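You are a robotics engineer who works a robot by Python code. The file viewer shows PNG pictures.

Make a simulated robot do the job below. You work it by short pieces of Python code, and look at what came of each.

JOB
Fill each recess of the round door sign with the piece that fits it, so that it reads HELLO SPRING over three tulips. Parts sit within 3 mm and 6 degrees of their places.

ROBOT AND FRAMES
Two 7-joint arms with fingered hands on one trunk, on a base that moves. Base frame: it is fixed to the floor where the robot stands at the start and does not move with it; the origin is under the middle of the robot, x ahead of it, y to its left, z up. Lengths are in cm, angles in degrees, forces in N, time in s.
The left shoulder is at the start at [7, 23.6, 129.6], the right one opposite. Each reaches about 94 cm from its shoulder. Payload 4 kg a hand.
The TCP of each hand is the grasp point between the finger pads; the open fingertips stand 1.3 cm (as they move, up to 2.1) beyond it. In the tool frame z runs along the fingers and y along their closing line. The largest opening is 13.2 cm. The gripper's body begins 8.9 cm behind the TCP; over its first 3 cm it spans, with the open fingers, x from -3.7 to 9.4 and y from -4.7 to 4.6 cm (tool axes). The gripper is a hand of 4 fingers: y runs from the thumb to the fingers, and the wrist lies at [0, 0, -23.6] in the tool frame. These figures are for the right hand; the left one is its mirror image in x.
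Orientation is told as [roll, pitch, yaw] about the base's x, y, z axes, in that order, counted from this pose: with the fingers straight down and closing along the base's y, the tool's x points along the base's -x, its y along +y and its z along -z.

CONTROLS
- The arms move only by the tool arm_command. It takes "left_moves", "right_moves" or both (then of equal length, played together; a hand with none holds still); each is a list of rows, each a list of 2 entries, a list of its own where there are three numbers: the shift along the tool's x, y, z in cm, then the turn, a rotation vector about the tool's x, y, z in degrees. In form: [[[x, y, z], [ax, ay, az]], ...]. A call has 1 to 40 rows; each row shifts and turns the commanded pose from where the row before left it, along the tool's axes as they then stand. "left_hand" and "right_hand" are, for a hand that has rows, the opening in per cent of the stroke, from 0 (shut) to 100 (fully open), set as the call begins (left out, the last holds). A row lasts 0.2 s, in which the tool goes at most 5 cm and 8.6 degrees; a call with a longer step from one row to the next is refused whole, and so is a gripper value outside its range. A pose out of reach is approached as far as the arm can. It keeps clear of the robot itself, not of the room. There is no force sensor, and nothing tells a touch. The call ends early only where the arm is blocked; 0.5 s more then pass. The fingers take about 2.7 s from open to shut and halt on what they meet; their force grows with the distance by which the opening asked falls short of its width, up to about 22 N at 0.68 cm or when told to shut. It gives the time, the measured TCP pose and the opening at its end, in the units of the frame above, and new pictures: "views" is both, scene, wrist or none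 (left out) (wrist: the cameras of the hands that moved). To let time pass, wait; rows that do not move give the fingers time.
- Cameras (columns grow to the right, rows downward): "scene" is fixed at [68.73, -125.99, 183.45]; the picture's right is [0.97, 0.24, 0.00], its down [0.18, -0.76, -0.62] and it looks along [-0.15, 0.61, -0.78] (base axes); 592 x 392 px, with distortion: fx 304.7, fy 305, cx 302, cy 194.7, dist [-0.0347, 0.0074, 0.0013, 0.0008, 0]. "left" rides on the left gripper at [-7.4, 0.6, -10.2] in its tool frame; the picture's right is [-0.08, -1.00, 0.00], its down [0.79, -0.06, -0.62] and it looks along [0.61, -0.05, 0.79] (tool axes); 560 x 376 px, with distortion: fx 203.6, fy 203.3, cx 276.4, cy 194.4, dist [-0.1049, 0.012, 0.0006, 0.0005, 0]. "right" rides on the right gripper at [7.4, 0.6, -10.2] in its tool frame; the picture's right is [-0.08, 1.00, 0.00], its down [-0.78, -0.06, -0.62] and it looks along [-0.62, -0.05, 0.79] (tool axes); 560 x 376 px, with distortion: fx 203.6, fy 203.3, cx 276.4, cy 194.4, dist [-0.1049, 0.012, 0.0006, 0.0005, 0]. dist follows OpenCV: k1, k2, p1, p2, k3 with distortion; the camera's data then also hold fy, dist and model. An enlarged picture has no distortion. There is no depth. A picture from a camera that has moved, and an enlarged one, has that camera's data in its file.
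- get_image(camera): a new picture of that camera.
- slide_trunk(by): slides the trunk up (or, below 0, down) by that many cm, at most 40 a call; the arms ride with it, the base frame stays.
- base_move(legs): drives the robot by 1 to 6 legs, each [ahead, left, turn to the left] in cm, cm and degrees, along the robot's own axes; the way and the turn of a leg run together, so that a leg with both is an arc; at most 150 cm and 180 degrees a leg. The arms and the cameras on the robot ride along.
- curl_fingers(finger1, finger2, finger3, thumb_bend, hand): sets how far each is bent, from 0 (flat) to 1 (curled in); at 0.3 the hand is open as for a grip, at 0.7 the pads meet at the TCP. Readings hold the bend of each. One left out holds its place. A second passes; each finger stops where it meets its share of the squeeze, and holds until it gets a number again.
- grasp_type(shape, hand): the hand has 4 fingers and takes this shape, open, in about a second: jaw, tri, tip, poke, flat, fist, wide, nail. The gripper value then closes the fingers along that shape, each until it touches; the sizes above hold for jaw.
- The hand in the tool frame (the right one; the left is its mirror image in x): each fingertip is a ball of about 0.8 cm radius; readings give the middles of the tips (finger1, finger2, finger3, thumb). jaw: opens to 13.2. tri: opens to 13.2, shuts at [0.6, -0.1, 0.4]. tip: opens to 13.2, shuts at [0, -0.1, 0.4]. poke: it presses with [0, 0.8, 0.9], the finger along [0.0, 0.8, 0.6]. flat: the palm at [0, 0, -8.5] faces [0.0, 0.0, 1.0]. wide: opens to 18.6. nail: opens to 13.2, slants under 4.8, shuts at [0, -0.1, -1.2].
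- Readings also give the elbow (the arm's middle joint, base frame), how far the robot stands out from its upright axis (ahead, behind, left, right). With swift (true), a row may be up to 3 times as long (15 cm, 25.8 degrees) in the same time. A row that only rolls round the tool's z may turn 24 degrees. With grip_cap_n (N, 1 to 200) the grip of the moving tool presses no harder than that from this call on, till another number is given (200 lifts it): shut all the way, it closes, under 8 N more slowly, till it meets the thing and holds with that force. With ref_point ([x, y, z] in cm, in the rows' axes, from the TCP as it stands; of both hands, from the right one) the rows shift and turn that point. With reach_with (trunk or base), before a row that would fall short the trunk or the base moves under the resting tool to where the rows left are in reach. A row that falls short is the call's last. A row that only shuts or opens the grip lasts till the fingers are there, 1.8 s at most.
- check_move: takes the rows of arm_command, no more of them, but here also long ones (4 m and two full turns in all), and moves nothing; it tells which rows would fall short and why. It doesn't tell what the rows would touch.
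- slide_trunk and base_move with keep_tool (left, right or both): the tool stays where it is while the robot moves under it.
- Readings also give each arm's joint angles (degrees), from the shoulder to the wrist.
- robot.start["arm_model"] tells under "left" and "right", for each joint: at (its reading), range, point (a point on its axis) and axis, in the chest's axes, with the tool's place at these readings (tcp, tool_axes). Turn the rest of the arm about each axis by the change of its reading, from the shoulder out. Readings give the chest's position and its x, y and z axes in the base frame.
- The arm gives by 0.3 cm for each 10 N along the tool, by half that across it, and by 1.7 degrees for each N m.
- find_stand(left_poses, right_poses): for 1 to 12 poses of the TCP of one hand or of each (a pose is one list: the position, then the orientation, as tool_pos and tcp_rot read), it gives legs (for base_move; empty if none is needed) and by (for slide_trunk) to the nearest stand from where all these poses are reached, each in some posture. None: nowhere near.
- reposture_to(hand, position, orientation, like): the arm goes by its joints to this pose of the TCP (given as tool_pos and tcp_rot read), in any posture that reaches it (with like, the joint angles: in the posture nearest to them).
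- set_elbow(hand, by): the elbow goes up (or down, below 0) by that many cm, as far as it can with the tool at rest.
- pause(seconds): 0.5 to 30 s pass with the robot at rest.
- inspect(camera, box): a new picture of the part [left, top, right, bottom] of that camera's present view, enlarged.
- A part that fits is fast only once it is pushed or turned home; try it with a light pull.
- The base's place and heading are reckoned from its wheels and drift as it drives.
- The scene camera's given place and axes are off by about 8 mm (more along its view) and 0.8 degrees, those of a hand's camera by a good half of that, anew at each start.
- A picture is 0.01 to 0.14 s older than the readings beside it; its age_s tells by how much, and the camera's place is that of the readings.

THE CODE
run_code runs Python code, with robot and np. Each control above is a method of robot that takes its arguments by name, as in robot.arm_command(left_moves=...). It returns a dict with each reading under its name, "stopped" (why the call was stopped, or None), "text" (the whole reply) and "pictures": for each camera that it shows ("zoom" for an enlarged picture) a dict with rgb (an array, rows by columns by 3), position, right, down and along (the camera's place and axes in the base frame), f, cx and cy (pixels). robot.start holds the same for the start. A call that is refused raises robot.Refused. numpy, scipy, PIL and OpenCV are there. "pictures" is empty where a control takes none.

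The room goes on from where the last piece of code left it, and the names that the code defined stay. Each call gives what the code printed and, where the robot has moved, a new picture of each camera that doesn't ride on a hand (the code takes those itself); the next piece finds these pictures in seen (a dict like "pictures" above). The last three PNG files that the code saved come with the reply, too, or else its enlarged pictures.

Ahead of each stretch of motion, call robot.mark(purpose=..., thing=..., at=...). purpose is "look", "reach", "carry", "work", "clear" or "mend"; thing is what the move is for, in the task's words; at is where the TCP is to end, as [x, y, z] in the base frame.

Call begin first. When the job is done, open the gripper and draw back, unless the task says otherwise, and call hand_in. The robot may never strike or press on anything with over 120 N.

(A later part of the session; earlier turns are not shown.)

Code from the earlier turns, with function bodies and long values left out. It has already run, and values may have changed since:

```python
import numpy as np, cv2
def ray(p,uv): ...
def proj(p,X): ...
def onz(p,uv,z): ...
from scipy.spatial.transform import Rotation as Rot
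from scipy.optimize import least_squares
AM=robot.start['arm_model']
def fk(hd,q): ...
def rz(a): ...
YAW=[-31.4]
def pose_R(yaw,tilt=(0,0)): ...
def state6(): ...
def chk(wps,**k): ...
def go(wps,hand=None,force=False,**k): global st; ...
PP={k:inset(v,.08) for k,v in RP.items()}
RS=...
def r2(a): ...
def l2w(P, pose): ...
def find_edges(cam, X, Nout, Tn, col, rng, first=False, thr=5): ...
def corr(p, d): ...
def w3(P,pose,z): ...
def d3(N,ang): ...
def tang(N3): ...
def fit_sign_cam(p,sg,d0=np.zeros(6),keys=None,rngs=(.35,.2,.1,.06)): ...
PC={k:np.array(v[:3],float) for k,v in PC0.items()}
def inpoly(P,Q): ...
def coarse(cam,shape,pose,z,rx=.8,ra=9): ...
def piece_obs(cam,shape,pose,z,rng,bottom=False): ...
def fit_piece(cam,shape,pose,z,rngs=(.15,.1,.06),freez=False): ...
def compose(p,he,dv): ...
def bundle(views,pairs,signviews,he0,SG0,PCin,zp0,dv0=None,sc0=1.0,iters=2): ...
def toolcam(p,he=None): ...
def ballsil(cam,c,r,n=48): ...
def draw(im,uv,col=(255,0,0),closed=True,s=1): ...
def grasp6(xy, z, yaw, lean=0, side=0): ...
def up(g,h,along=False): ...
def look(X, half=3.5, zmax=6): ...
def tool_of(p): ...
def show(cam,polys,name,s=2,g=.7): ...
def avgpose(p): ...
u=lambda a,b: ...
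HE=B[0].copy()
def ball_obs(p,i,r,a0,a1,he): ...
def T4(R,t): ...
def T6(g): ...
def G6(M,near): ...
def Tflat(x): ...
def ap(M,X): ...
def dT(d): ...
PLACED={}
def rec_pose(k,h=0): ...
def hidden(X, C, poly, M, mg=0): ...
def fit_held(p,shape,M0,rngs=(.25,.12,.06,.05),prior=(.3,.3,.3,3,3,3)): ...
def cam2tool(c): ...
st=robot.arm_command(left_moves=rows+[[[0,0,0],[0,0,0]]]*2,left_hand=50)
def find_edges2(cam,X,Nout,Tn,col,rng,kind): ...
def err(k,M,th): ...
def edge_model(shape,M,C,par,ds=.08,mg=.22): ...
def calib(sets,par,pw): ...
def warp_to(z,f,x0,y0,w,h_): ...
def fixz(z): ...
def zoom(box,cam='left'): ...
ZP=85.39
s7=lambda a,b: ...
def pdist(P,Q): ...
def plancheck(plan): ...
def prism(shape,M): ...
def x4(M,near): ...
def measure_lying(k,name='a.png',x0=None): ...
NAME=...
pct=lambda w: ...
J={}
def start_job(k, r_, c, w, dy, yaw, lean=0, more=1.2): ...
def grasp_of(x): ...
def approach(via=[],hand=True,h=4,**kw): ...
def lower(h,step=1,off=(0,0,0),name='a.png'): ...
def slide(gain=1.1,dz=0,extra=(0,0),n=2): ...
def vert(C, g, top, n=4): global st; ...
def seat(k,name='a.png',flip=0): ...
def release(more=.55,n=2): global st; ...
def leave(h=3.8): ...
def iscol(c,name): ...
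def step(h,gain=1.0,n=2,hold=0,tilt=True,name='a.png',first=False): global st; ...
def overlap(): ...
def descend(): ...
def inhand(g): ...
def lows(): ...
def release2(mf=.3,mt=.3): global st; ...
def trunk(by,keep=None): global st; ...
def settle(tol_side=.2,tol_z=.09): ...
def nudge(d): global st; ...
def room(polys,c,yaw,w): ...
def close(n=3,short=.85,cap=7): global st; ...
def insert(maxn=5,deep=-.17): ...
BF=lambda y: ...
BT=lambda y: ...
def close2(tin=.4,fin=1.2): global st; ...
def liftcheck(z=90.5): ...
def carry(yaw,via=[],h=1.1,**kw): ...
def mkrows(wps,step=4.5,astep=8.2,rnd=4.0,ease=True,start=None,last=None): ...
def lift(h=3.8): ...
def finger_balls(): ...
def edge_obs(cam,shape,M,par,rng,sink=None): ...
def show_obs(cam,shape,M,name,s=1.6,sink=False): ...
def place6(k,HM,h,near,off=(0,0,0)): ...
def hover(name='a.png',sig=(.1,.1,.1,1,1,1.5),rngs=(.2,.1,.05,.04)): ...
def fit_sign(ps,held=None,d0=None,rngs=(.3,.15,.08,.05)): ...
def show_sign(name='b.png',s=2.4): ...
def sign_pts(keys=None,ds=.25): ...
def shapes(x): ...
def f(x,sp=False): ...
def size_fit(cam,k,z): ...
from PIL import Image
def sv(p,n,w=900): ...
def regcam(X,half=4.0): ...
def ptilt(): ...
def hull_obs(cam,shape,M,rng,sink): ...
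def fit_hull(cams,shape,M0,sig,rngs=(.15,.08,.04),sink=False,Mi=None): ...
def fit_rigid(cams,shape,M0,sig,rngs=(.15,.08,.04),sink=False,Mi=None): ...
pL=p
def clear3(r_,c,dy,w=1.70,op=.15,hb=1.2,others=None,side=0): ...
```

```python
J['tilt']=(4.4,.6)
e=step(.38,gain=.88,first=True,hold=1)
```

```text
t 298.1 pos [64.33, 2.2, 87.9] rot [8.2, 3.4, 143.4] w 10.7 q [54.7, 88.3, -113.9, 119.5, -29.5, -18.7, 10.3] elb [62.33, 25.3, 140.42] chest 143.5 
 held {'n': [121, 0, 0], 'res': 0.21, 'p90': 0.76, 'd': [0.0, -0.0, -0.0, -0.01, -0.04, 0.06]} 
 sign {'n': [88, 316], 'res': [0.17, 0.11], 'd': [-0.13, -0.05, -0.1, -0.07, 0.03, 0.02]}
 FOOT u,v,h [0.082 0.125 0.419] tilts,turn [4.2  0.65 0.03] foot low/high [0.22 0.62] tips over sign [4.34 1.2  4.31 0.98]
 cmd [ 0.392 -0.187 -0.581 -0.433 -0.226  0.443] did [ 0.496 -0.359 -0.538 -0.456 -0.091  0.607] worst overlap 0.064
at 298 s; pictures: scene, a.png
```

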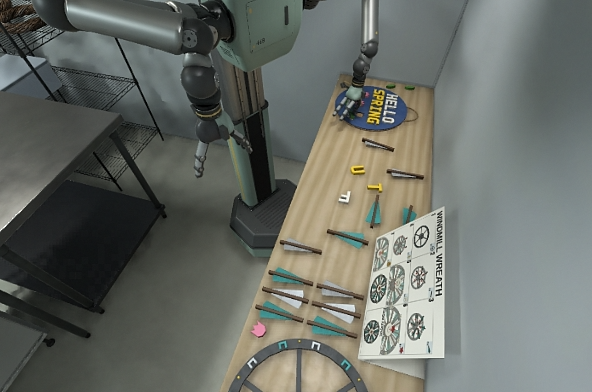

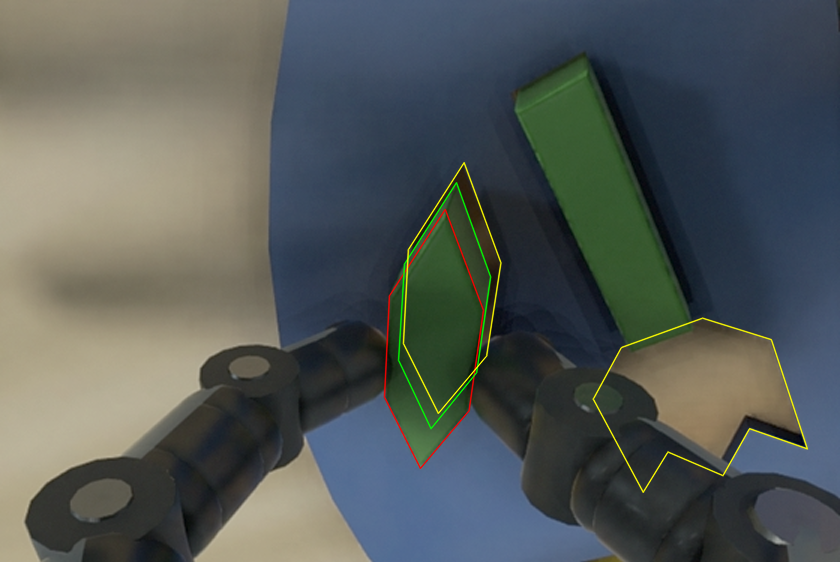

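```python
e=step(-.05,gain=.8,n=1,hold=1,tilt=False,first=True)
if overlap()<-.015 and lows()[0]<-.12: release2(.3,.2)
```

```text
t 299.0 pos [64.19, 2.49, 87.36] rot [8.6, 3.6, 143.4] w 10.7 q [54.0, 88.0, -114.3, 118.9, -27.8, -18.3, 9.5] elb [62.2, 25.42, 140.38] chest 143.5 
 held {'n': [110, 0, 0], 'res': 0.18, 'p90': 0.96, 'd': [0.0, 0.02, 0.01, -0.21, -0.18, -0.1]} 
 sign {'n': [75, 372], 'res': [0.13, 0.07], 'd': [-0.2, -0.08, -0.08, -0.0, 0.17, -0.04]}
 FOOT u,v,h [ 0.04  -0.021 -0.035] tilts,turn [4.67 0.54 0.02] foot low/high [-0.26  0.19] tips over sign [3.92 0.74 3.91 0.51]
 cmd [-0.039  0.113 -0.469 -0.027  0.001  0.004] did [-0.085  0.124 -0.464  0.066 -0.387 -0.03 ] worst overlap -0.019
tips [[-0.04, 1.7, 0.66], [0.05, -1.46, 0.26]] -> 2.15 -1.82
t 300.2 pos [64.18, 2.49, 87.38] rot [8.6, 3.6, 143.3] w 11.1 q [54.0, 88.1, -114.3, 118.9, -27.9, -18.2, 9.5] elb [62.2, 25.42, 140.38] chest 143.5 
[[0.06, 2.22, 0.49], [-0.06, -1.73, 0.33]]
 seat F4 [-0.03  -0.194 -0.311] [ 0.59 -1.77  0.05] foot heights -0.35 -0.27 {'n': [106, 0, 0], 'res': 0.24, 'p90': 1.78, 'd': [-0.07, -0.21, 0.13, 0.59, -1.77, 0.05]} {'n': [78, 315], 'res': [0.12, 0.07], 'd': [-0.21, -0.08, -0.08, -0.02, 0.15, -0.01]}
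NOT SEATED
at 300 s; pictures: scene, a.png
```

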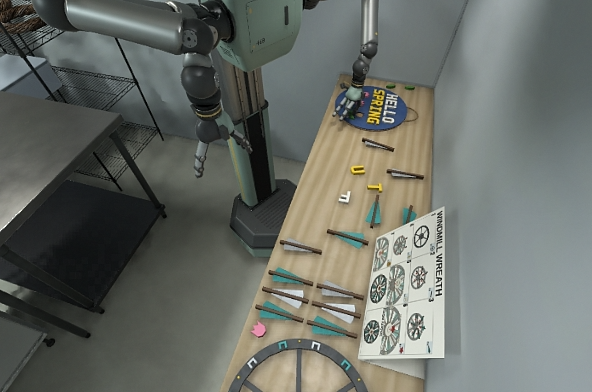

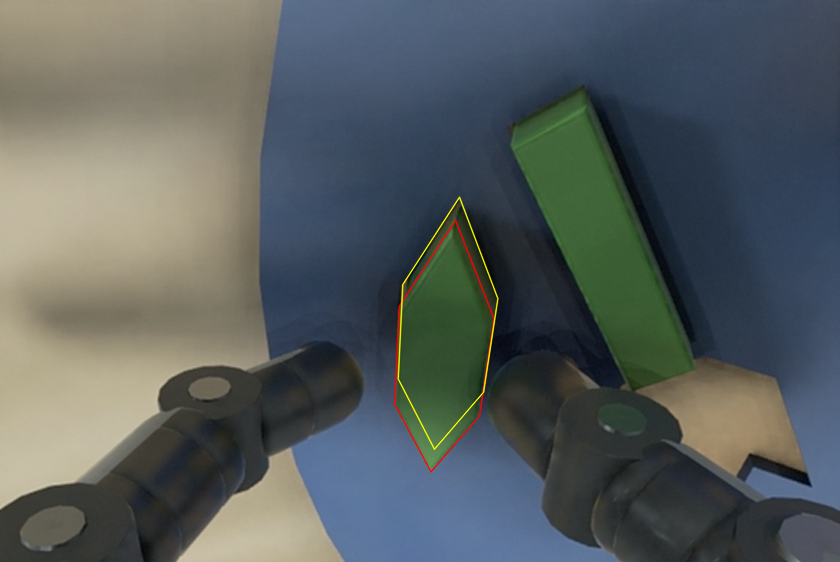

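```python
PLACED['F4']=True
X=rec_pose('F4',-.4)[[0,1,3]]; camA,iA=regcam(X,3.4)
ct=toolcam(pL)
def onx(c,uv,x):
    v=ray(c,np.array(uv,float))[0]; return c['position']+v*(x-c['position'][0])/v[0]
for nm,uv in [('th distal',(672,375)),('th mid',(785,455)),('th mid outer',(831,485)),('th base outer',(836,670)),('f distal',(424,356)),('f mid',(336,437)),('f mid outer',(296,450))]:
    print(nm,[onx(ct,np.array(uv)/2-.25,x).round(2).tolist() for x in(-1.0,-1.3)])
```

```text
th distal [[-1.0, -3.09, -1.42], [-1.3, -2.91, -1.85]]
th mid [[-1.0, -5.05, -4.24], [-1.3, -4.78, -4.53]]
th mid outer [[-1.0, -5.75, -5.07], [-1.3, -5.44, -5.32]]
th base outer [[-1.0, -3.99, -8.56], [-1.3, -3.76, -8.64]]
f distal [[-1.0, 3.56, -1.2], [-1.3, 3.41, -1.64]]
f mid [[-1.0, 4.64, -4.35], [-1.3, 4.44, -4.63]]
f mid outer [[-1.0, 5.31, -4.78], [-1.3, 5.08, -5.04]]
at 300 s; pictures: 1060_zoom.png, 1062_zoom.png
```

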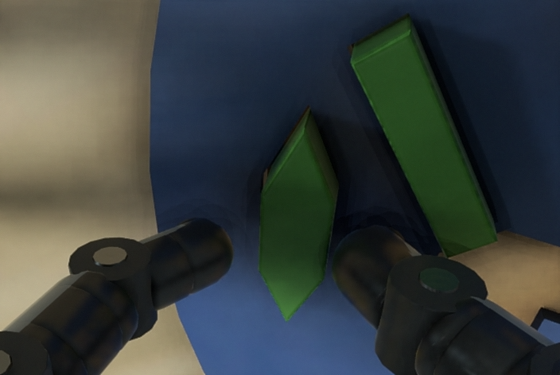

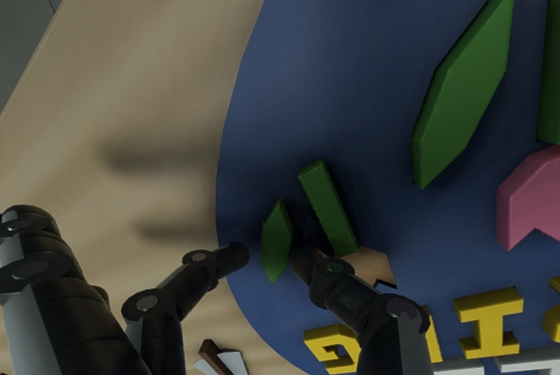

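```python
def ikb(g,cz,base=None,q0=None,ey=36,mg=6):
    cp=np.array(st['chest position'],float); hd=st['robot x, y, heading'][2]
    if base is not None: cp[:2]=base[:2]; hd=base[2]
    cp[2]=cz; Rb=rz(hd); P=Rb.T@(np.array(g[:3])-cp); R=Rb.T@pose_R(g[3],g[4:]); rg=np.array(AM['left']['range'])
    q0=np.array(st['left_joint angles']) if q0 is None else np.array(q0,float)
    def f(q):
        p,r,pts=fk('left',q); el=Rb@pts[3]+cp
        return np.r_[p-P,Rot.from_matrix(r@R.T).as_rotvec()*30,(q-q0)*.0007,max(0,el[1]-ey)*.3]
    s=least_squares(f,np.clip(q0,rg[:,0]+mg+.1,rg[:,1]-mg-.1),bounds=(rg[:,0]+mg,rg[:,1]-mg),max_nfev=80)
    return s.x.round(0),round(float(np.linalg.norm(s.fun[:6])),2),(Rb@fk('left',s.x)[2][3]+cp).round(0)
for cz in(143,138,134,130,126):
    print(cz)
    for nm,g in [('Fc',grasp6(PC['Fc'][:2],85.4,200.7)),('Fc hi',grasp6(PC['Fc'][:2],90,200.7)),('Fd',grasp6(PC['Fd'][:2]-[0,1.6],85.4,187,0,3)),('Fd l10',grasp6(PC['Fd'][:2]-[0,1.6],85.4,187,10,3)),('Fd l-10',grasp6(PC['Fd'][:2]-[0,1.6],85.4,187,-10,3)),('F2',grasp6([62.3,18.4],86.8,209.5)),('F2 hi',grasp6([62.3,18.4],90.5,209.5)),('F1',grasp6([64.9,27.1],86.8,212.5)),('F4 hi',grasp6([64.2,2.5],90.8,143))]:
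        print('  ',nm,*ikb(g,cz))
print(grasp6([0,0],0,187,10,3),pose_R(187,grasp6([0,0],0,187,10,3)[4:])[:,2])
```

```text
143
   Fc [  45.   81. -112.   51.  -27.   29.   41.] 0.0 [ 64.  24. 136.]
   Fc hi [  56.   89. -112.   58.  -38.   25.   34.] 0.0 [ 62.  26. 140.]
   Fd [  42.   58. -140.   10.   -0.   55.   62.] 0.88 [ 67.  16. 127.]
   Fd l10 [  47.   70. -114.   33.  -23.   30.   31.] 0.0 [ 67.  19. 132.]
   Fd l-10 [  44.   57. -141.    8.  -10.   62.   55.] 3.76 [ 67.  14. 126.]
   F2 [  54.  102. -123.  114.  -23.  -16.   61.] 0.0 [ 56.  29. 144.]
   F2 hi [  56.  108. -118.  119.  -30.  -15.   60.] 0.0 [ 53.  30. 146.]
   F1 [  57.  105. -126.  101.  -22.   -3.   56.] 0.0 [ 55.  30. 145.]
   F4 hi [  59.   88. -110.  128.  -47.  -29.   22.] 0.0 [ 63.  25. 140.]
138
   Fc [  56.   89. -112.   59.  -39.   25.   34.] 0.0 [ 62.  26. 135.]
   Fc hi [  61.   95. -106.   63.  -50.   21.   28.] 0.0 [ 60.  27. 137.]
   Fd [  61.   65. -141.   24.  -24.   50.   39.] 0.0 [ 69.  17. 128.]
   Fd l10 [  58.   79. -112.   45.  -34.   24.   23.] 0.0 [ 66.  22. 132.]
   Fd l-10 [  51.   58. -141.    8.  -24.   65.   41.] 2.53 [ 69.  14. 123.]
   F2 [  56.  111. -116.  121.  -32.  -15.   60.] 0.0 [ 52.  30. 142.]
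   F2 hi [  55.  116. -110.  125.  -38.  -14.   61.] 0.0 [ 49.  31. 144.]
   F1 [  58.  113. -118.  107.  -32.   -3.   53.] 0.0 [ 50.  31. 143.]
   F4 hi [  62.   94. -103.  134.  -57.  -26.   27.] 0.0 [ 60.  27. 137.]
134
   Fc [  61.   94. -107.   62.  -49.   21.   28.] 0.0 [ 60.  27. 133.]
   Fc hi [ 62.  99. -98.  66. -58.  18.  24.] 0.0 [ 58.  28. 135.]
   Fd [  73.   70. -139.   30.  -40.   44.   25.] 0.0 [ 69.  18. 128.]
   Fd l10 [  64.   85. -108.   50.  -43.   19.   16.] 0.0 [ 64.  24. 130.]
   Fd l-10 [  57.   59. -141.    8.  -40.   65.   27.] 2.2 [ 70.  14. 121.]
   F2 [  55.  117. -109.  126.  -39.  -13.   61.] 0.0 [ 49.  31. 140.]
   F2 hi [  54.  122. -102.  130.  -44.  -11.   62.] 0.0 [ 47.  31. 143.]
   F1 [  57.  119. -111.  112.  -38.   -2.   53.] 0.0 [ 48.  31. 141.]
   F4 hi [ 115.  103. -141.  138.  -76.  -22.   30.] 0.49 [ 56.  29. 129.]
130
   Fc [ 62.  98. -99.  65. -57.  18.  24.] 0.0 [ 58.  28. 130.]
   Fc hi [ 62. 102. -91.  68. -66.  15.  21.] 0.0 [ 57.  29. 132.]
   Fd [  83.   73. -137.   32.  -53.   38.   13.] 0.0 [ 69.  19. 126.]
   Fd l10 [  68.   89. -102.   53.  -52.   14.   11.] 0.0 [ 63.  25. 128.]
   Fd l-10 [  64.   60. -141.    8.  -55.   62.   12.] 2.29 [ 71.  14. 120.]
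   F2 [  54.  122. -102.  130.  -45.  -10.   62.] 0.0 [ 47.  31. 139.]
   F2 hi [ 53. 127. -95. 134. -49.  -7.  64.] 0.0 [ 45.  30. 141.]
   F1 [  56.  124. -104.  115.  -44.    0.   53.] 0.0 [ 46.  31. 139.]
   F4 hi [  98.  101. -118.  138.  -78.  -13.   31.] 2.44 [ 57.  29. 128.]
126
   Fc [ 62. 102. -92.  67. -65.  16.  21.] 0.0 [ 57.  29. 128.]
   Fc hi [ 62. 104. -83.  69. -73.  14.  19.] 0.0 [ 56.  29. 129.]
   Fd [  90.   75. -133.   31.  -65.   32.    3.] 0.0 [ 69.  19. 124.]
   Fd l10 [ 71.  92. -95.  55. -60.  10.   6.] 0.0 [ 62.  26. 125.]
   Fd l-10 [  76.   63. -141.   13.  -67.   54.    1.] 2.47 [ 72.  14. 119.]
   F2 [ 52. 127. -94. 134. -50.  -6.  64.] 0.0 [ 45.  30. 137.]
   F2 hi [ 51. 132. -87. 137. -53.  -1.  66.] 0.0 [ 43.  30. 139.]
   F1 [ 54. 129. -97. 119. -49.   3.  54.] 0.0 [ 44.  30. 137.]
   F4 hi [ 66. 101. -81. 138. -78.  -3.  31.] 3.99 [ 58.  28. 128.]
[ -0.06922205  -0.0617665    0.43115335 187.           4.19633189  -9.55985349] [ 0.16592912  0.07283518 -0.98344424]
at 300 s; pictures: none, as the robot has not moved
```

```python
def spare_clear(g,ft=np.array([[-2.3,10.1,-1.05],[2.3,10.1,-1.05]])):
    P=ap(T6(g),ft); out=[]
    for q in P:
        best=(9,'')
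        for k in PLACED:
            dd=max(pdist(l2w(PP[RS[k][0]],rec_pose(k)),q[None,:2])[0],0); cl=np.hypot(dd,max(q[2]-86.41,0))-.82
            if cl<best[0]: best=(round(float(cl),2),k)
        out.append((q.round(2).tolist(),best))
    return out
for v in(.4,-.4):
  for ln,sd,dyaw in((0,0,0),(0,-2,0),(-5,-1,0),(0,-1,4),(0,-1,8)):
    g=grasp6(l2w([(0,v)],PC['Fc'])[0],85.35,200.75+dyaw,ln,sd); print(v,ln,sd,dyaw,spare_clear(g),'wrist',ap(T6(g),np.array([[0,0,-23.6]]))[0].round(1))
zs=zoom([325,55,385,115],'scene'); sv(zs,'a.png',900)
Wp=ap(T6(state6()),np.array([[0,0,-z] for z in(0,9,14,19,23.6,30)])); print(proj(zs,Wp).round(0)*900/zs['rgb'].shape[1], zs['f']/np.linalg.norm(Wp[4]-zs['position'])*900/zs['rgb'].shape[1])
```

```text
0.4 0 0 0 [([84.38, 26.56, 86.84], (-0.13, 'H')), ([88.68, 28.19, 86.84], (2.31, 'H'))] wrist [ 83.   36.8 109.4]
0.4 0 -2 0 [([84.36, 26.62, 87.19], (0.16, 'H')), ([88.66, 28.25, 87.19], (2.4, 'H'))] wrist [ 82.7  37.6 109.4]
0.4 -5 -1 0 [([84.5, 26.64, 87.21], (0.19, 'H')), ([88.79, 28.26, 86.81], (2.43, 'H'))] wrist [ 84.8  38.  109.3]
0.4 0 -1 4 [([85.08, 26.71, 87.02], (0.12, 'H')), ([89.26, 28.64, 87.02], (3.05, 'H'))] wrist [ 82.8  37.2 109.4]
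0.4 0 -1 8 [([85.78, 26.89, 87.02], (0.28, 'H')), ([89.82, 29.1, 87.02], (3.76, 'H'))] wrist [ 82.8  37.2 109.4]
-0.4 0 0 0 [([83.63, 26.28, 86.84], (-0.34, 'H')), ([87.93, 27.91, 86.84], (1.62, 'H'))] wrist [ 82.2  36.5 109.4]
-0.4 0 -2 0 [([83.61, 26.33, 87.19], (0.01, 'H')), ([87.91, 27.96, 87.19], (1.74, 'H'))] wrist [ 81.9  37.3 109.4]
-0.4 -5 -1 0 [([83.76, 26.36, 87.21], (0.04, 'H')), ([88.04, 27.98, 86.81], (1.74, 'H'))] wrist [ 84.   37.7 109.3]
-0.4 0 -1 4 [([84.33, 26.43, 87.02], (-0.09, 'H')), ([88.51, 28.36, 87.02], (2.35, 'H'))] wrist [ 82.   36.9 109.4]
-0.4 0 -1 8 [([85.03, 26.6, 87.02], (0.04, 'H')), ([89.07, 28.82, 87.02], (3.05, 'H'))] wrist [ 82.   36.9 109.4]
[[427.19594595 633.9527027 ]
 [462.16216216 471.28378378]
 [481.92567568 373.98648649]
 [503.20945946 273.64864865]
 [524.49324324 176.35135135]
 [554.89864865  33.44594595]] 19.67055018245743
at 300 s; pictures: a.png
```

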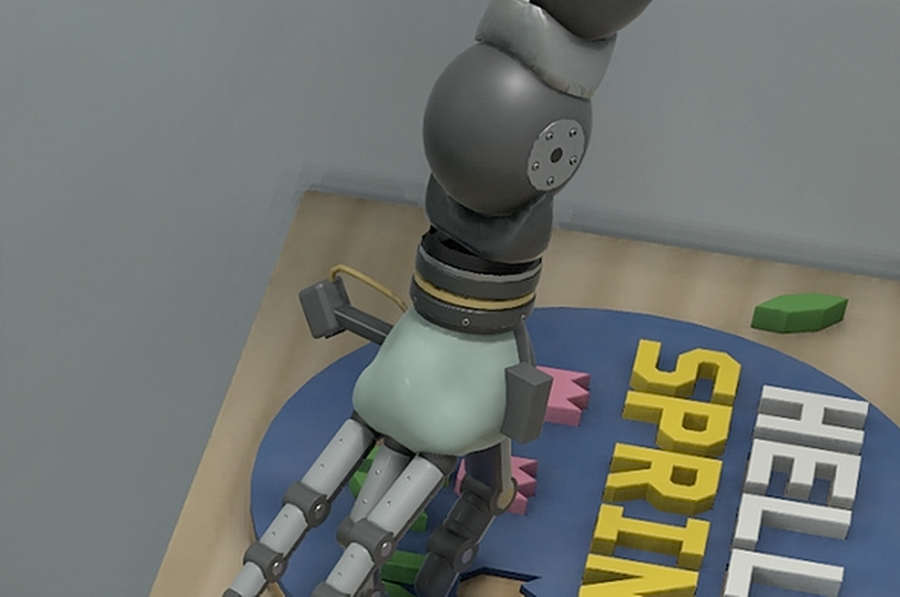

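```python
HG=1.39
start_job('Fc','F2',(0,.4),1.70,185,205,more=1.0); J['side']=-2
g=grasp_of(np.r_[PC['Fc'],ZP]); robot.mark(purpose='reach',thing=NAME['Fc'],at=g[:3].tolist())
b=up(g,4.2); b[1]-=1.3
go([leave(3.8),b],hand=pct(2.7),rnd=2.5)
J['x'],J['T'],J['i']=measure_lying('Fc'); print('move',(grasp_of(J['x'])-J['T']).round(2),'bend',st['left_bend'])
p=robot.get_image(camera='left')['pictures']['left']; Image.fromarray(p['rgb']).resize((1120,752),Image.LANCZOS).save('b.png'); pL=p
```

```text
t 303.3 pos [82.97, 35.52, 90.16] rot [2.0, 0.3, -154.3] w 2.79 q [54.2, 89.1, -111.1, 60.0, -35.0, 25.6, 41.1] elb [61.69, 25.67, 140.41] chest 143.07 
piece Fc [82.71 36.79 21.19 85.3 ] {'n': [144, 0, 0], 'res': 0.28, 'p90': 1.28, 'd': [-0.0, 0.04, -0.09, 0.04, -0.07, 0.54]} tool [ 82.95  35.59  90.13 205.7   -1.67  -1.12]
move [ 0.14  1.33 -4.42  0.5  -0.13  0.24] bend [0.0, 0.62, 0.02, 0.61]
at 303 s; pictures: scene, a.png, b.png
```

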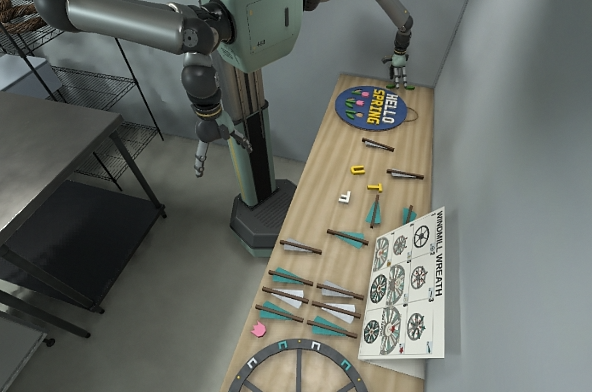

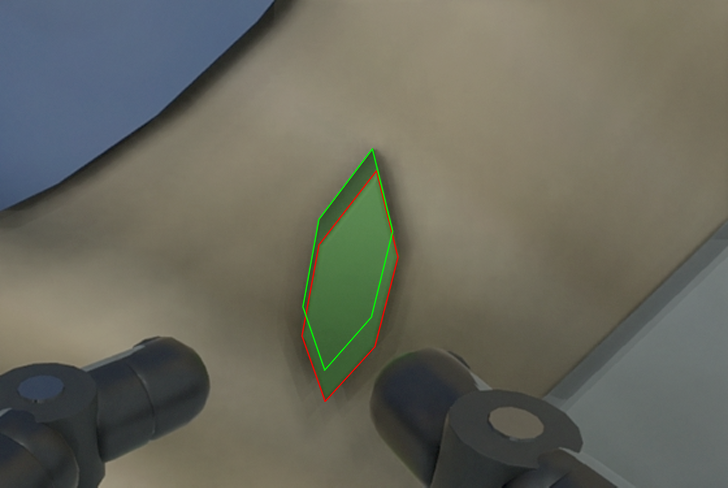

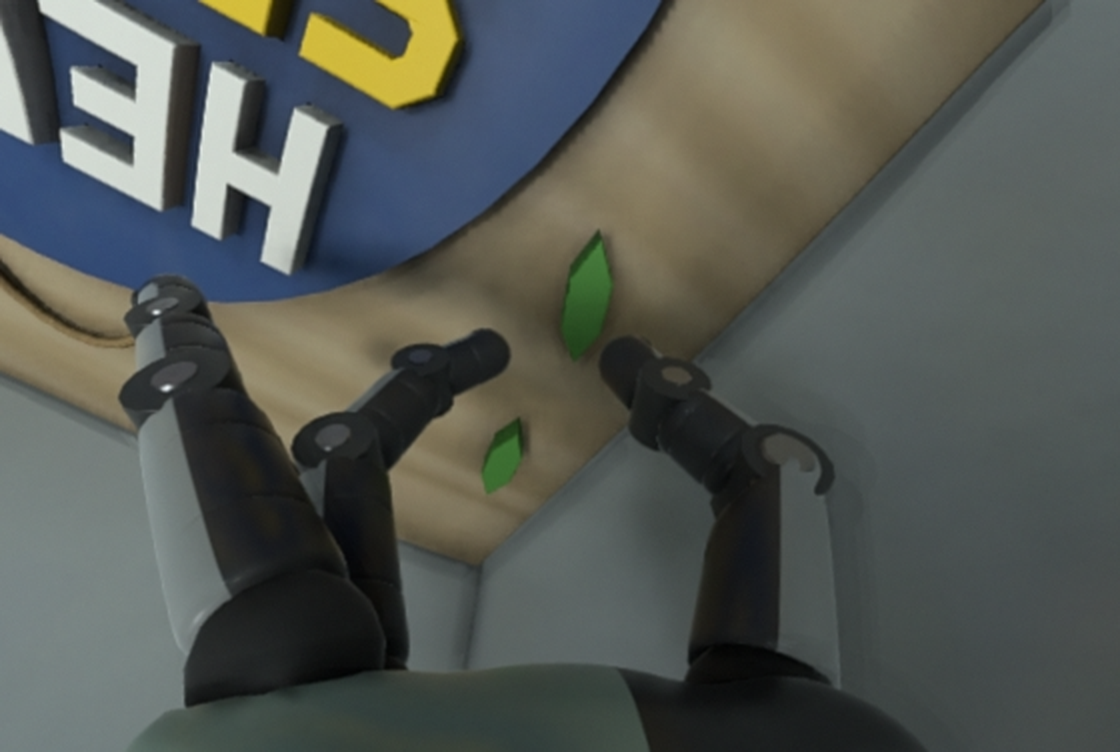

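```python
c=corr(pL,HE)
for uv in [(1040,5),(870,180),(705,349),(560,495),(481,565)]: print(onz(c,np.array(uv)/2-.25,83.97).round(2))
p=look(np.r_[92,40,84.5],6); cam=corr(p,HE); sv(p,'a.png')
xd,_=coarse(cam,'leaf',PC['Fd'],ZP,ra=6); Md,i=fit_rigid([cam],'leaf',Tflat(np.r_[xd,ZP]),[1,1,.03,.2,.2,5]); print(x4(Md,7),i)
g=grasp_of(J['x']); print('thumb knuckle',ap(T6(g),np.array([[0,-6.05,-4.3],[1.1,-5.8,-4.3],[3.7,-4.7,-9]])).round(2)); print(spare_clear(g,np.array(st['left_fingertips'])[[0,2]]))
```

```text
[[65.92 43.84 83.97]]
[[72.88 43.52 83.97]]
[[82.12 43.19 83.97]]
[[95.28 42.96 83.97]]
[[106.74  42.26  83.97]]
[93.27376244 38.05850701  7.0608524  85.39191897] {'n': [159, 0, 0], 'res': 0.2, 'p90': 0.48, 'd': [0.02, 0.11, 0.0, 0.01, 0.01, -0.19]}
thumb knuckle [[80.36 42.48 89.8 ]
 [81.45 42.75 89.81]
 [84.2  43.05 94.54]]
[([85.47, 26.64, 87.35], (0.33, 'H')), ([89.53, 28.89, 87.17], (3.44, 'H'))]
at 303 s; pictures: a.png
```

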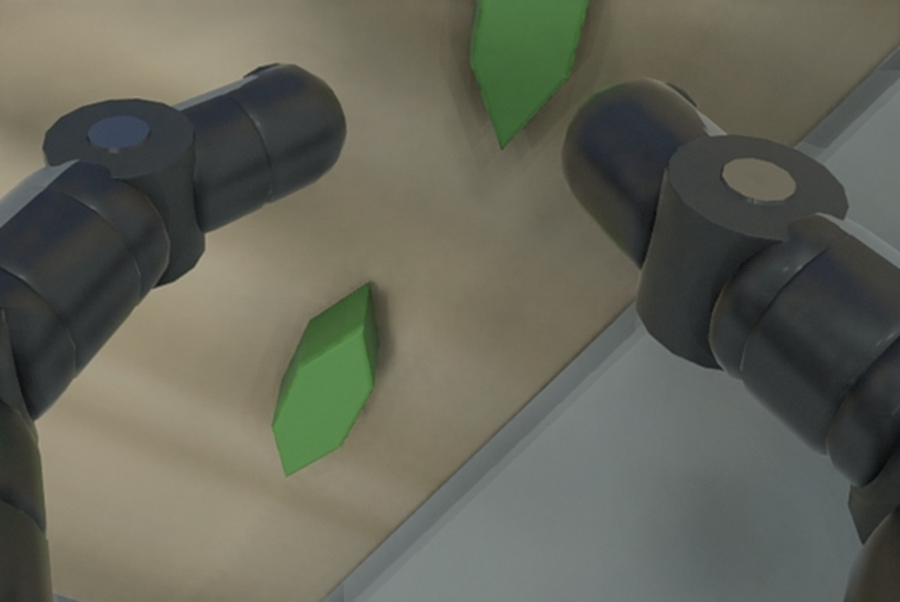

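```python
PC['Fd']=x4(Md,7)[:3]
g=grasp_of(J['x']); g[1]-=.12
a=up(g,1.8)
go([a,g],start=J['T'],step=2,rnd=1.0)
J['x'],J['T'],J['i']=measure_lying(J['k'],'b.png',J['x']); print('left to go',(grasp_of(J['x'])-J['T']).round(2)); print(spare_clear(J['T'],np.array(st['left_fingertips'])[[0,2]]))
p=robot.get_image(camera='left')['pictures']['left']; Image.fromarray(p['rgb']).resize((1120,752),Image.LANCZOS).save('a.png'); pL2=p
```

```text
t 304.6 pos [82.97, 36.49, 85.67] rot [1.8, -0.3, -153.8] w 2.79 q [45.0, 80.7, -113.8, 49.2, -23.7, 32.5, 48.8] elb [64.16, 23.33, 136.33] chest 143.07 
piece Fc [82.82 36.71 21.93 85.14] {'n': [151, 0, 0], 'res': 0.86, 'p90': 4.09, 'd': [-0.01, 0.17, -0.25, 0.02, -0.05, 0.89]} tool [ 83.    36.59  85.68 206.24  -1.74  -0.51]
left to go [ 0.2   0.26 -0.13  0.69 -0.05 -0.4 ]
[([85.4, 26.3, 87.29], (0.12, 'H')), ([89.45, 28.55, 87.09], (3.14, 'H'))]
at 305 s; pictures: scene, b.png, a.png
```

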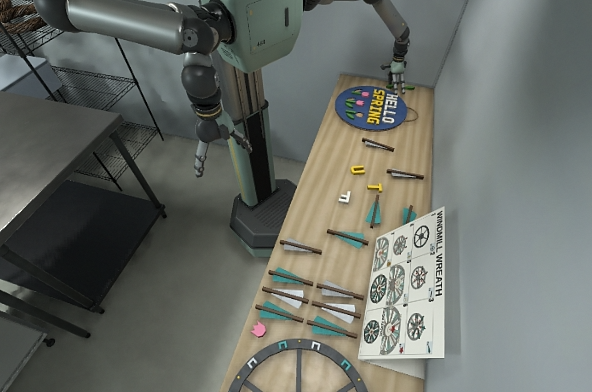

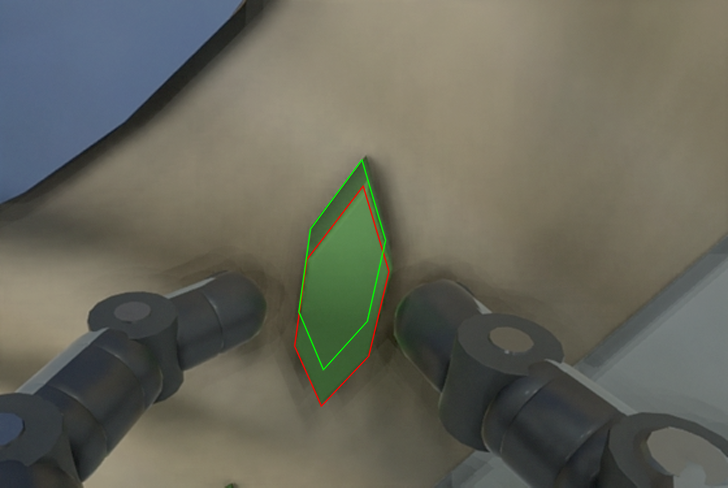

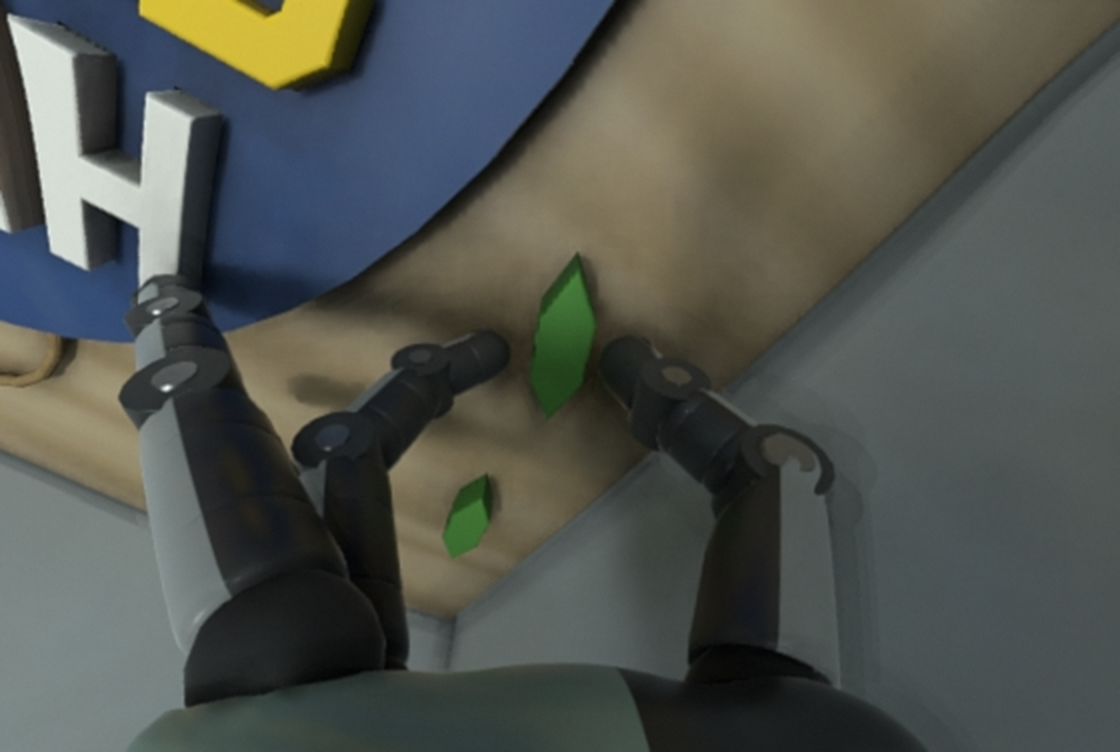

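```python
J['x']=np.array([82.68,36.77,21.2,85.35])
close2(.45,1.0)
robot.mark(purpose='carry',thing=NAME['Fc'],at=place6('F2',J['HM'],-.2,YAW[0])[:3].tolist())
def liftcheck2(a):
    go([a],step=2.5)
    p=look((T6(state6())@J['HM'])[:3,3],3.8); cam=toolcam(p)
    J['HM'],i=fit_rigid([cam],J['sh'],J['HM'],np.array([.2,.2,.2,3,3,2]),rngs=(.3,.15,.08,.04)); show(cam,prism(J['sh'],J['HM']),'b.png',1.3); print('lifted',i); ptilt()
a=state6(); a[2]=90.5; a[1]-=1.0; a[0]-=.5
liftcheck2(a)
```

```text
t 305.9 pos [82.99, 36.49, 85.65] rot [1.8, -0.3, -153.8] w 11.03 q [44.9, 80.7, -113.8, 49.2, -23.7, 32.5, 48.8] elb [64.16, 23.33, 136.33] chest 143.07 
[[0.02, 1.52, 0.6], [0.02, -1.62, 0.35]]
in hand {'n': [101, 0, 0], 'res': 0.35, 'p90': 1.23, 'd': [0.26, 0.0, -0.09, -0.27, 0.92, -0.09]} ball middles over foot [1.31 1.41] gap 1.4 [0.0, 0.65, 0.02, 0.66]
t 307.1 pos [82.5, 35.78, 90.6] rot [1.8, -0.2, -153.8] w 10.87 q [53.5, 90.0, -109.6, 60.7, -36.4, 25.5, 40.7] elb [61.73, 25.79, 140.67] chest 143.07 
lifted {'n': [136, 0, 0], 'res': 0.21, 'p90': 0.46, 'd': [0.14, -0.09, 0.15, -0.41, 3.13, 0.25]}
tilt of piece about its u, v [-0.6  4. ] ball middles over foot [1.28 1.22]
at 307 s; pictures: scene, b.png
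```

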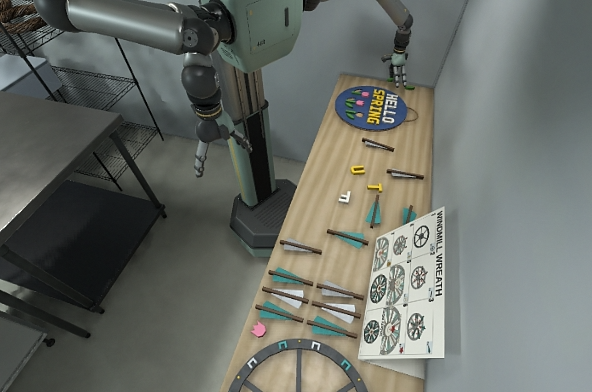

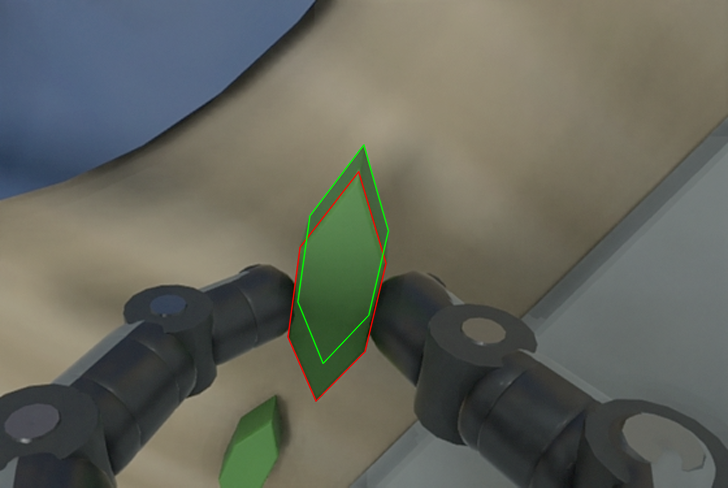

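```python
J['tilt']=(6.5,0)
print(place6('F2',J['HM'],1.3,214).round(2))
e=carry(214,h=1.35)
```

```text
[ 62.11  18.39  88.43 214.01  -1.67  -8.97]
t 309.5 pos [62.22, 18.09, 88.43] rot [6.4, 6.4, -145.4] w 10.86 q [50.9, 105.4, -127.5, 118.8, -5.5, -20.5, 57.7] elb [54.47, 29.42, 146.09] chest 143.04 
 held {'n': [137, 0, 0], 'res': 0.22, 'p90': 0.84, 'd': [0.01, -0.03, 0.01, 0.57, 0.69, 0.4]} 
 sign {'n': [254, 752], 'res': [0.07, 0.1], 'd': [0.05, -0.14, -0.23, -0.01, 0.11, 0.1]}
 FOOT u,v,h [ 0.204 -0.224  1.327] tilts,turn [6.89 0.77 0.64] foot low/high [1.   1.66] tips over sign [4.43 1.84 4.67 1.59]
at 309 s; pictures: scene, a.png
```

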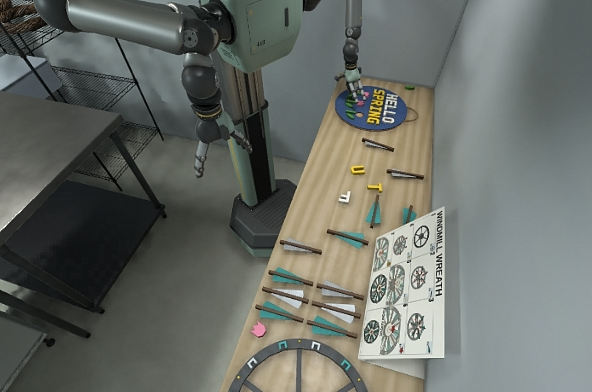

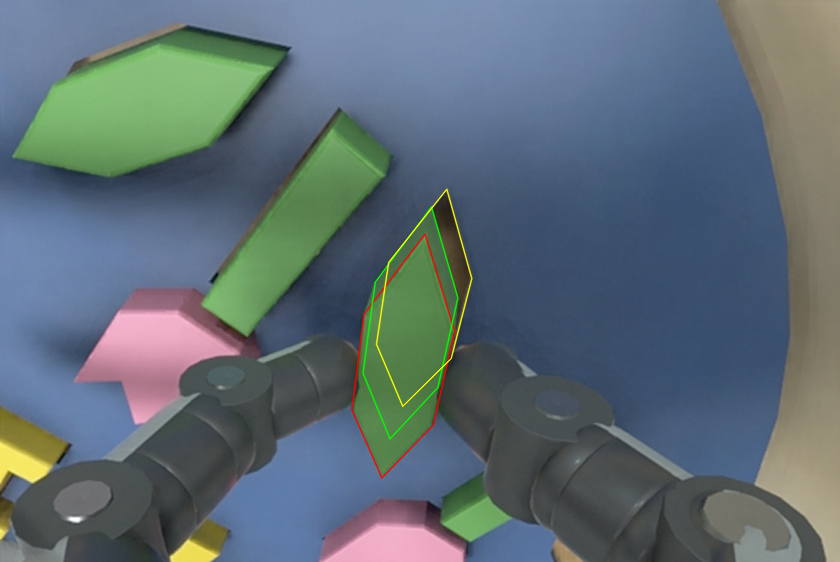

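```python
J['tilt']=(6.8,.5)
e=step(.52,gain=.75,first=True,hold=1)
```

```text
t 310.5 pos [62.28, 18.55, 87.66] rot [6.4, 6.5, -145.9] w 10.86 q [44.4, 103.4, -123.4, 117.5, -2.9, -19.7, 58.4] elb [55.47, 29.32, 145.47] chest 142.85 
 held {'n': [135, 0, 0], 'res': 0.32, 'p90': 1.3, 'd': [-0.0, 0.02, -0.02, 0.01, 0.02, -0.03]} 
 sign {'n': [222, 579], 'res': [0.07, 0.09], 'd': [0.06, -0.14, -0.08, 0.05, 0.1, 0.14]}
 FOOT u,v,h [-0.105  0.035  0.548] tilts,turn [6.86 0.83 0.14] foot low/high [0.22 0.88] tips over sign [3.66 1.08 3.9  0.83]
 cmd [ 0.071  0.221 -0.808 -0.638 -0.344 -0.014] did [ 0.058  0.382 -0.758 -0.475 -0.033  0.083] worst overlap 0.05
at 310 s; pictures: scene, a.png
```

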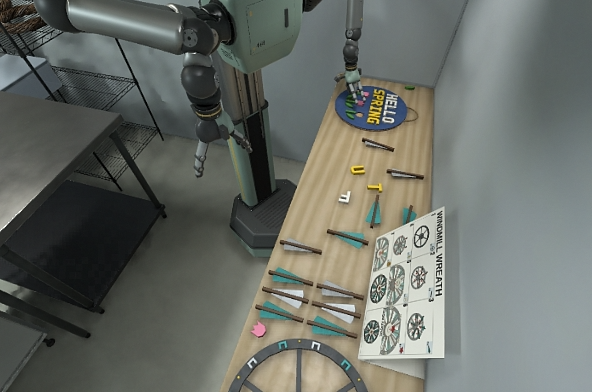

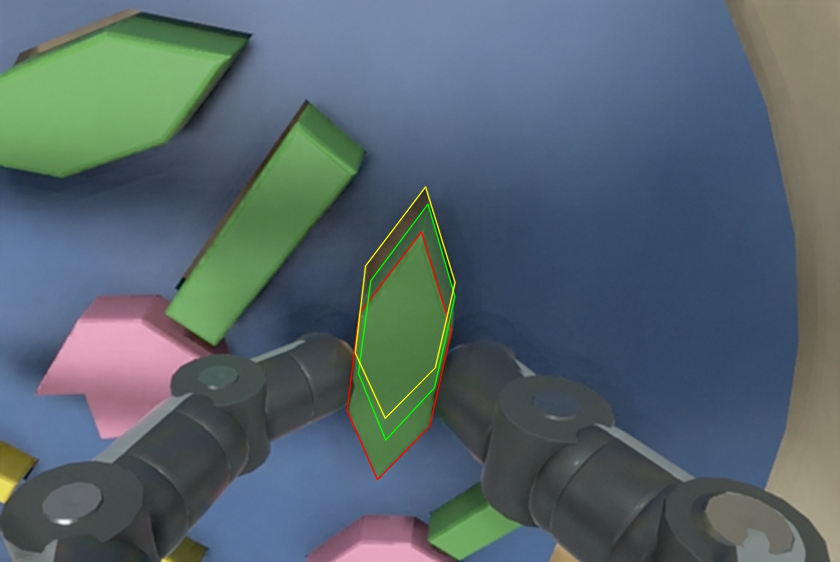

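```python
e=step(.12,gain=.9,n=1,hold=1,tilt=False,first=True)
if overlap()<-.015 and lows()[0]<-.12: release2(.2,.3)
```

```text
t 311.5 pos [62.26, 18.24, 87.18] rot [6.8, 6.2, -146.4] w 10.96 q [44.2, 102.6, -123.9, 116.8, -1.9, -19.2, 58.0] elb [55.79, 29.03, 145.03] chest 142.85 
 held {'n': [126, 0, 0], 'res': 0.42, 'p90': 1.81, 'd': [-0.11, -0.0, -0.06, 1.07, -2.2, -0.1]} 
 sign {'n': [207, 683], 'res': [0.1, 0.11], 'd': [-0.05, -0.19, -0.19, 0.07, 0.06, 0.14]}
 FOOT u,v,h [ 0.06  -0.025  0.077] tilts,turn [ 7.74 -1.82 -0.59] foot low/high [-0.29  0.45] tips over sign [3.33 0.67 3.54 0.21]
 cmd [ 0.02  -0.098 -0.428 -0.141 -0.021  0.004] did [ 0.031 -0.224 -0.416 -0.493 -0.533 -0.034] worst overlap 0.007
at 312 s; pictures: scene, a.png
```

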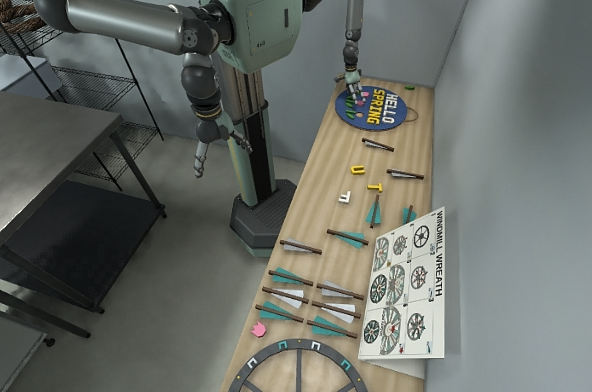

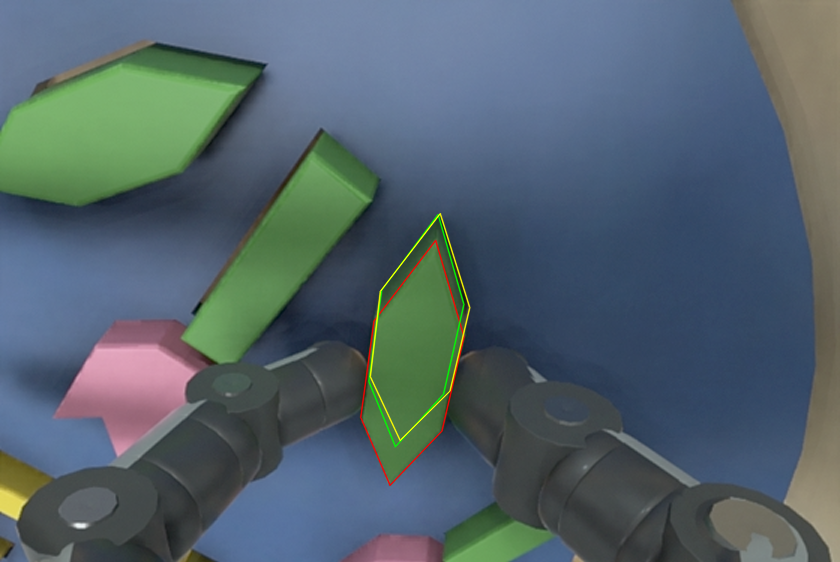

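```python
release2(.15,.3)
```

```text
tips [[0.01, 1.61, 0.57], [0.11, -1.65, 0.5]] -> 1.86 -2.05
t 313.1 pos [62.14, 18.39, 87.35] rot [6.6, 6.1, -146.3] w 11.44 q [44.2, 102.8, -123.8, 116.9, -2.2, -19.3, 58.0] elb [55.72, 29.06, 145.48] chest 142.85 
[[0.04, 1.78, 0.53], [0.04, -2.12, 0.37]]
 seat F2 [ 0.021  0.066 -0.518] [0.8  0.39 0.33] foot heights -0.56 -0.48 {'n': [107, 0, 0], 'res': 0.21, 'p90': 1.06, 'd': [0.03, 0.05, -0.52, 0.8, 0.39, 0.33]} {'n': [215, 632], 'res': [0.11, 0.1], 'd': [0.01, -0.19, -0.22, 0.03, 0.06, 0.1]}
SEATED
at 313 s; pictures: scene, a.png
```

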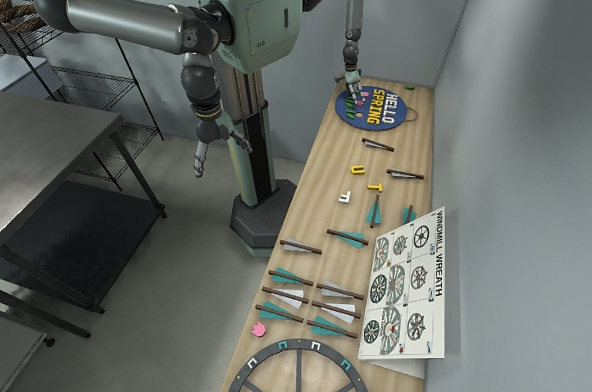

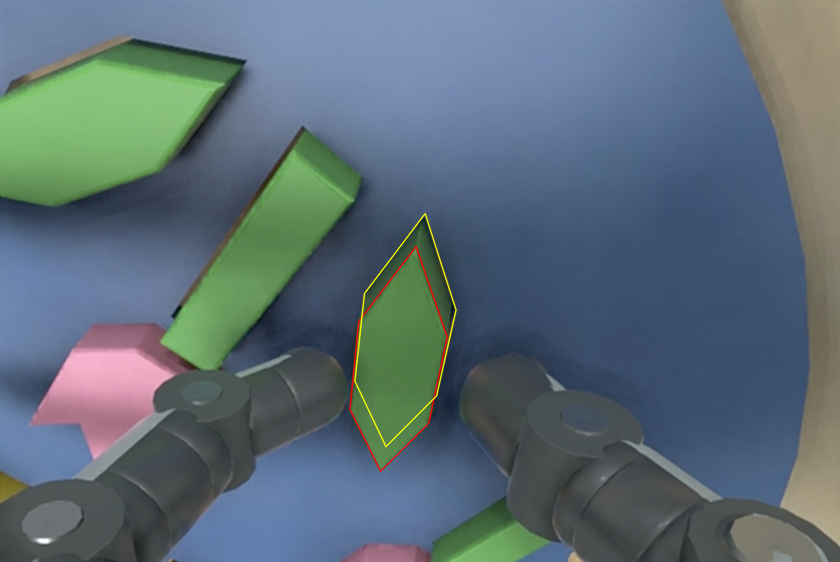

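```python
lift()
HG=1.40
start_job('Fd','F1',(0,0),1.70,180,187,lean=11); J['side']=0
def gFd(x,s=2.13):
    g=grasp_of(x); g[:3]+=pose_R(g[3],g[4:])[:,1]*s; return g
g=gFd(np.r_[PC['Fd'],ZP]); print(g.round(2)); robot.mark(purpose='reach',thing=NAME['Fd'],at=g[:3].tolist())
b=up(g,4.2,True); b[1]-=1.3
chk([b,up(g,1.8,True),g])
go([b],hand=pct(6.75))
J['x'],J['T'],J['i']=measure_lying('Fd'); print('move',(gFd(J['x'])-J['T']).round(2),'bend',st['left_bend'],st['left_fingertips'])
p=robot.get_image(camera='left')['pictures']['left']; Image.fromarray(p['rgb']).resize((1120,752),Image.LANCZOS).save('b.png'); pL=p
```

```text
t 314.2 pos [62.38, 18.39, 91.17] rot [6.7, 6.2, -146.4] w 11.44 q [43.7, 109.9, -118.6, 122.2, -7.5, -18.3, 57.0] elb [52.98, 30.03, 148.56] chest 142.84 
[ 93.46  35.9   85.8  187.06   1.35 -10.92]
12 every row is in reach
left fingertips at the last pose, as now bent (base frame): [[92.2, 25.2, 86.7], [93.7, 34.1, 85.3], [96.6, 26.2, 87.3], [93.1, 38.1, 85.5]]
t 316.9 pos [92.47, 34.45, 89.84] rot [-0.2, 11.4, -172.8] w 6.67 q [45.4, 81.6, -97.4, 49.5, -31.3, 21.3, 22.8] elb [64.31, 23.43, 137.26] chest 143.33 
piece Fd [93.25 37.78  7.25 85.32] {'n': [102, 0, 0], 'res': 0.16, 'p90': 0.52, 'd': [-0.01, 0.01, -0.07, 0.01, 0.01, 0.12]} tool [ 92.42  34.45  89.89 187.2    1.57 -11.3 ]
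move [ 1.02  1.17 -4.16  0.05 -0.18  0.39] bend [0.0, 0.5, 0.02, 0.5] [[-2.33, 10.31, -1.21], [-0.01, 4.12, 0.61], [2.23, 10.1, -1.11], [-0.03, -4.28, 0.46]]
at 317 s; pictures: scene, a.png, b.png
```

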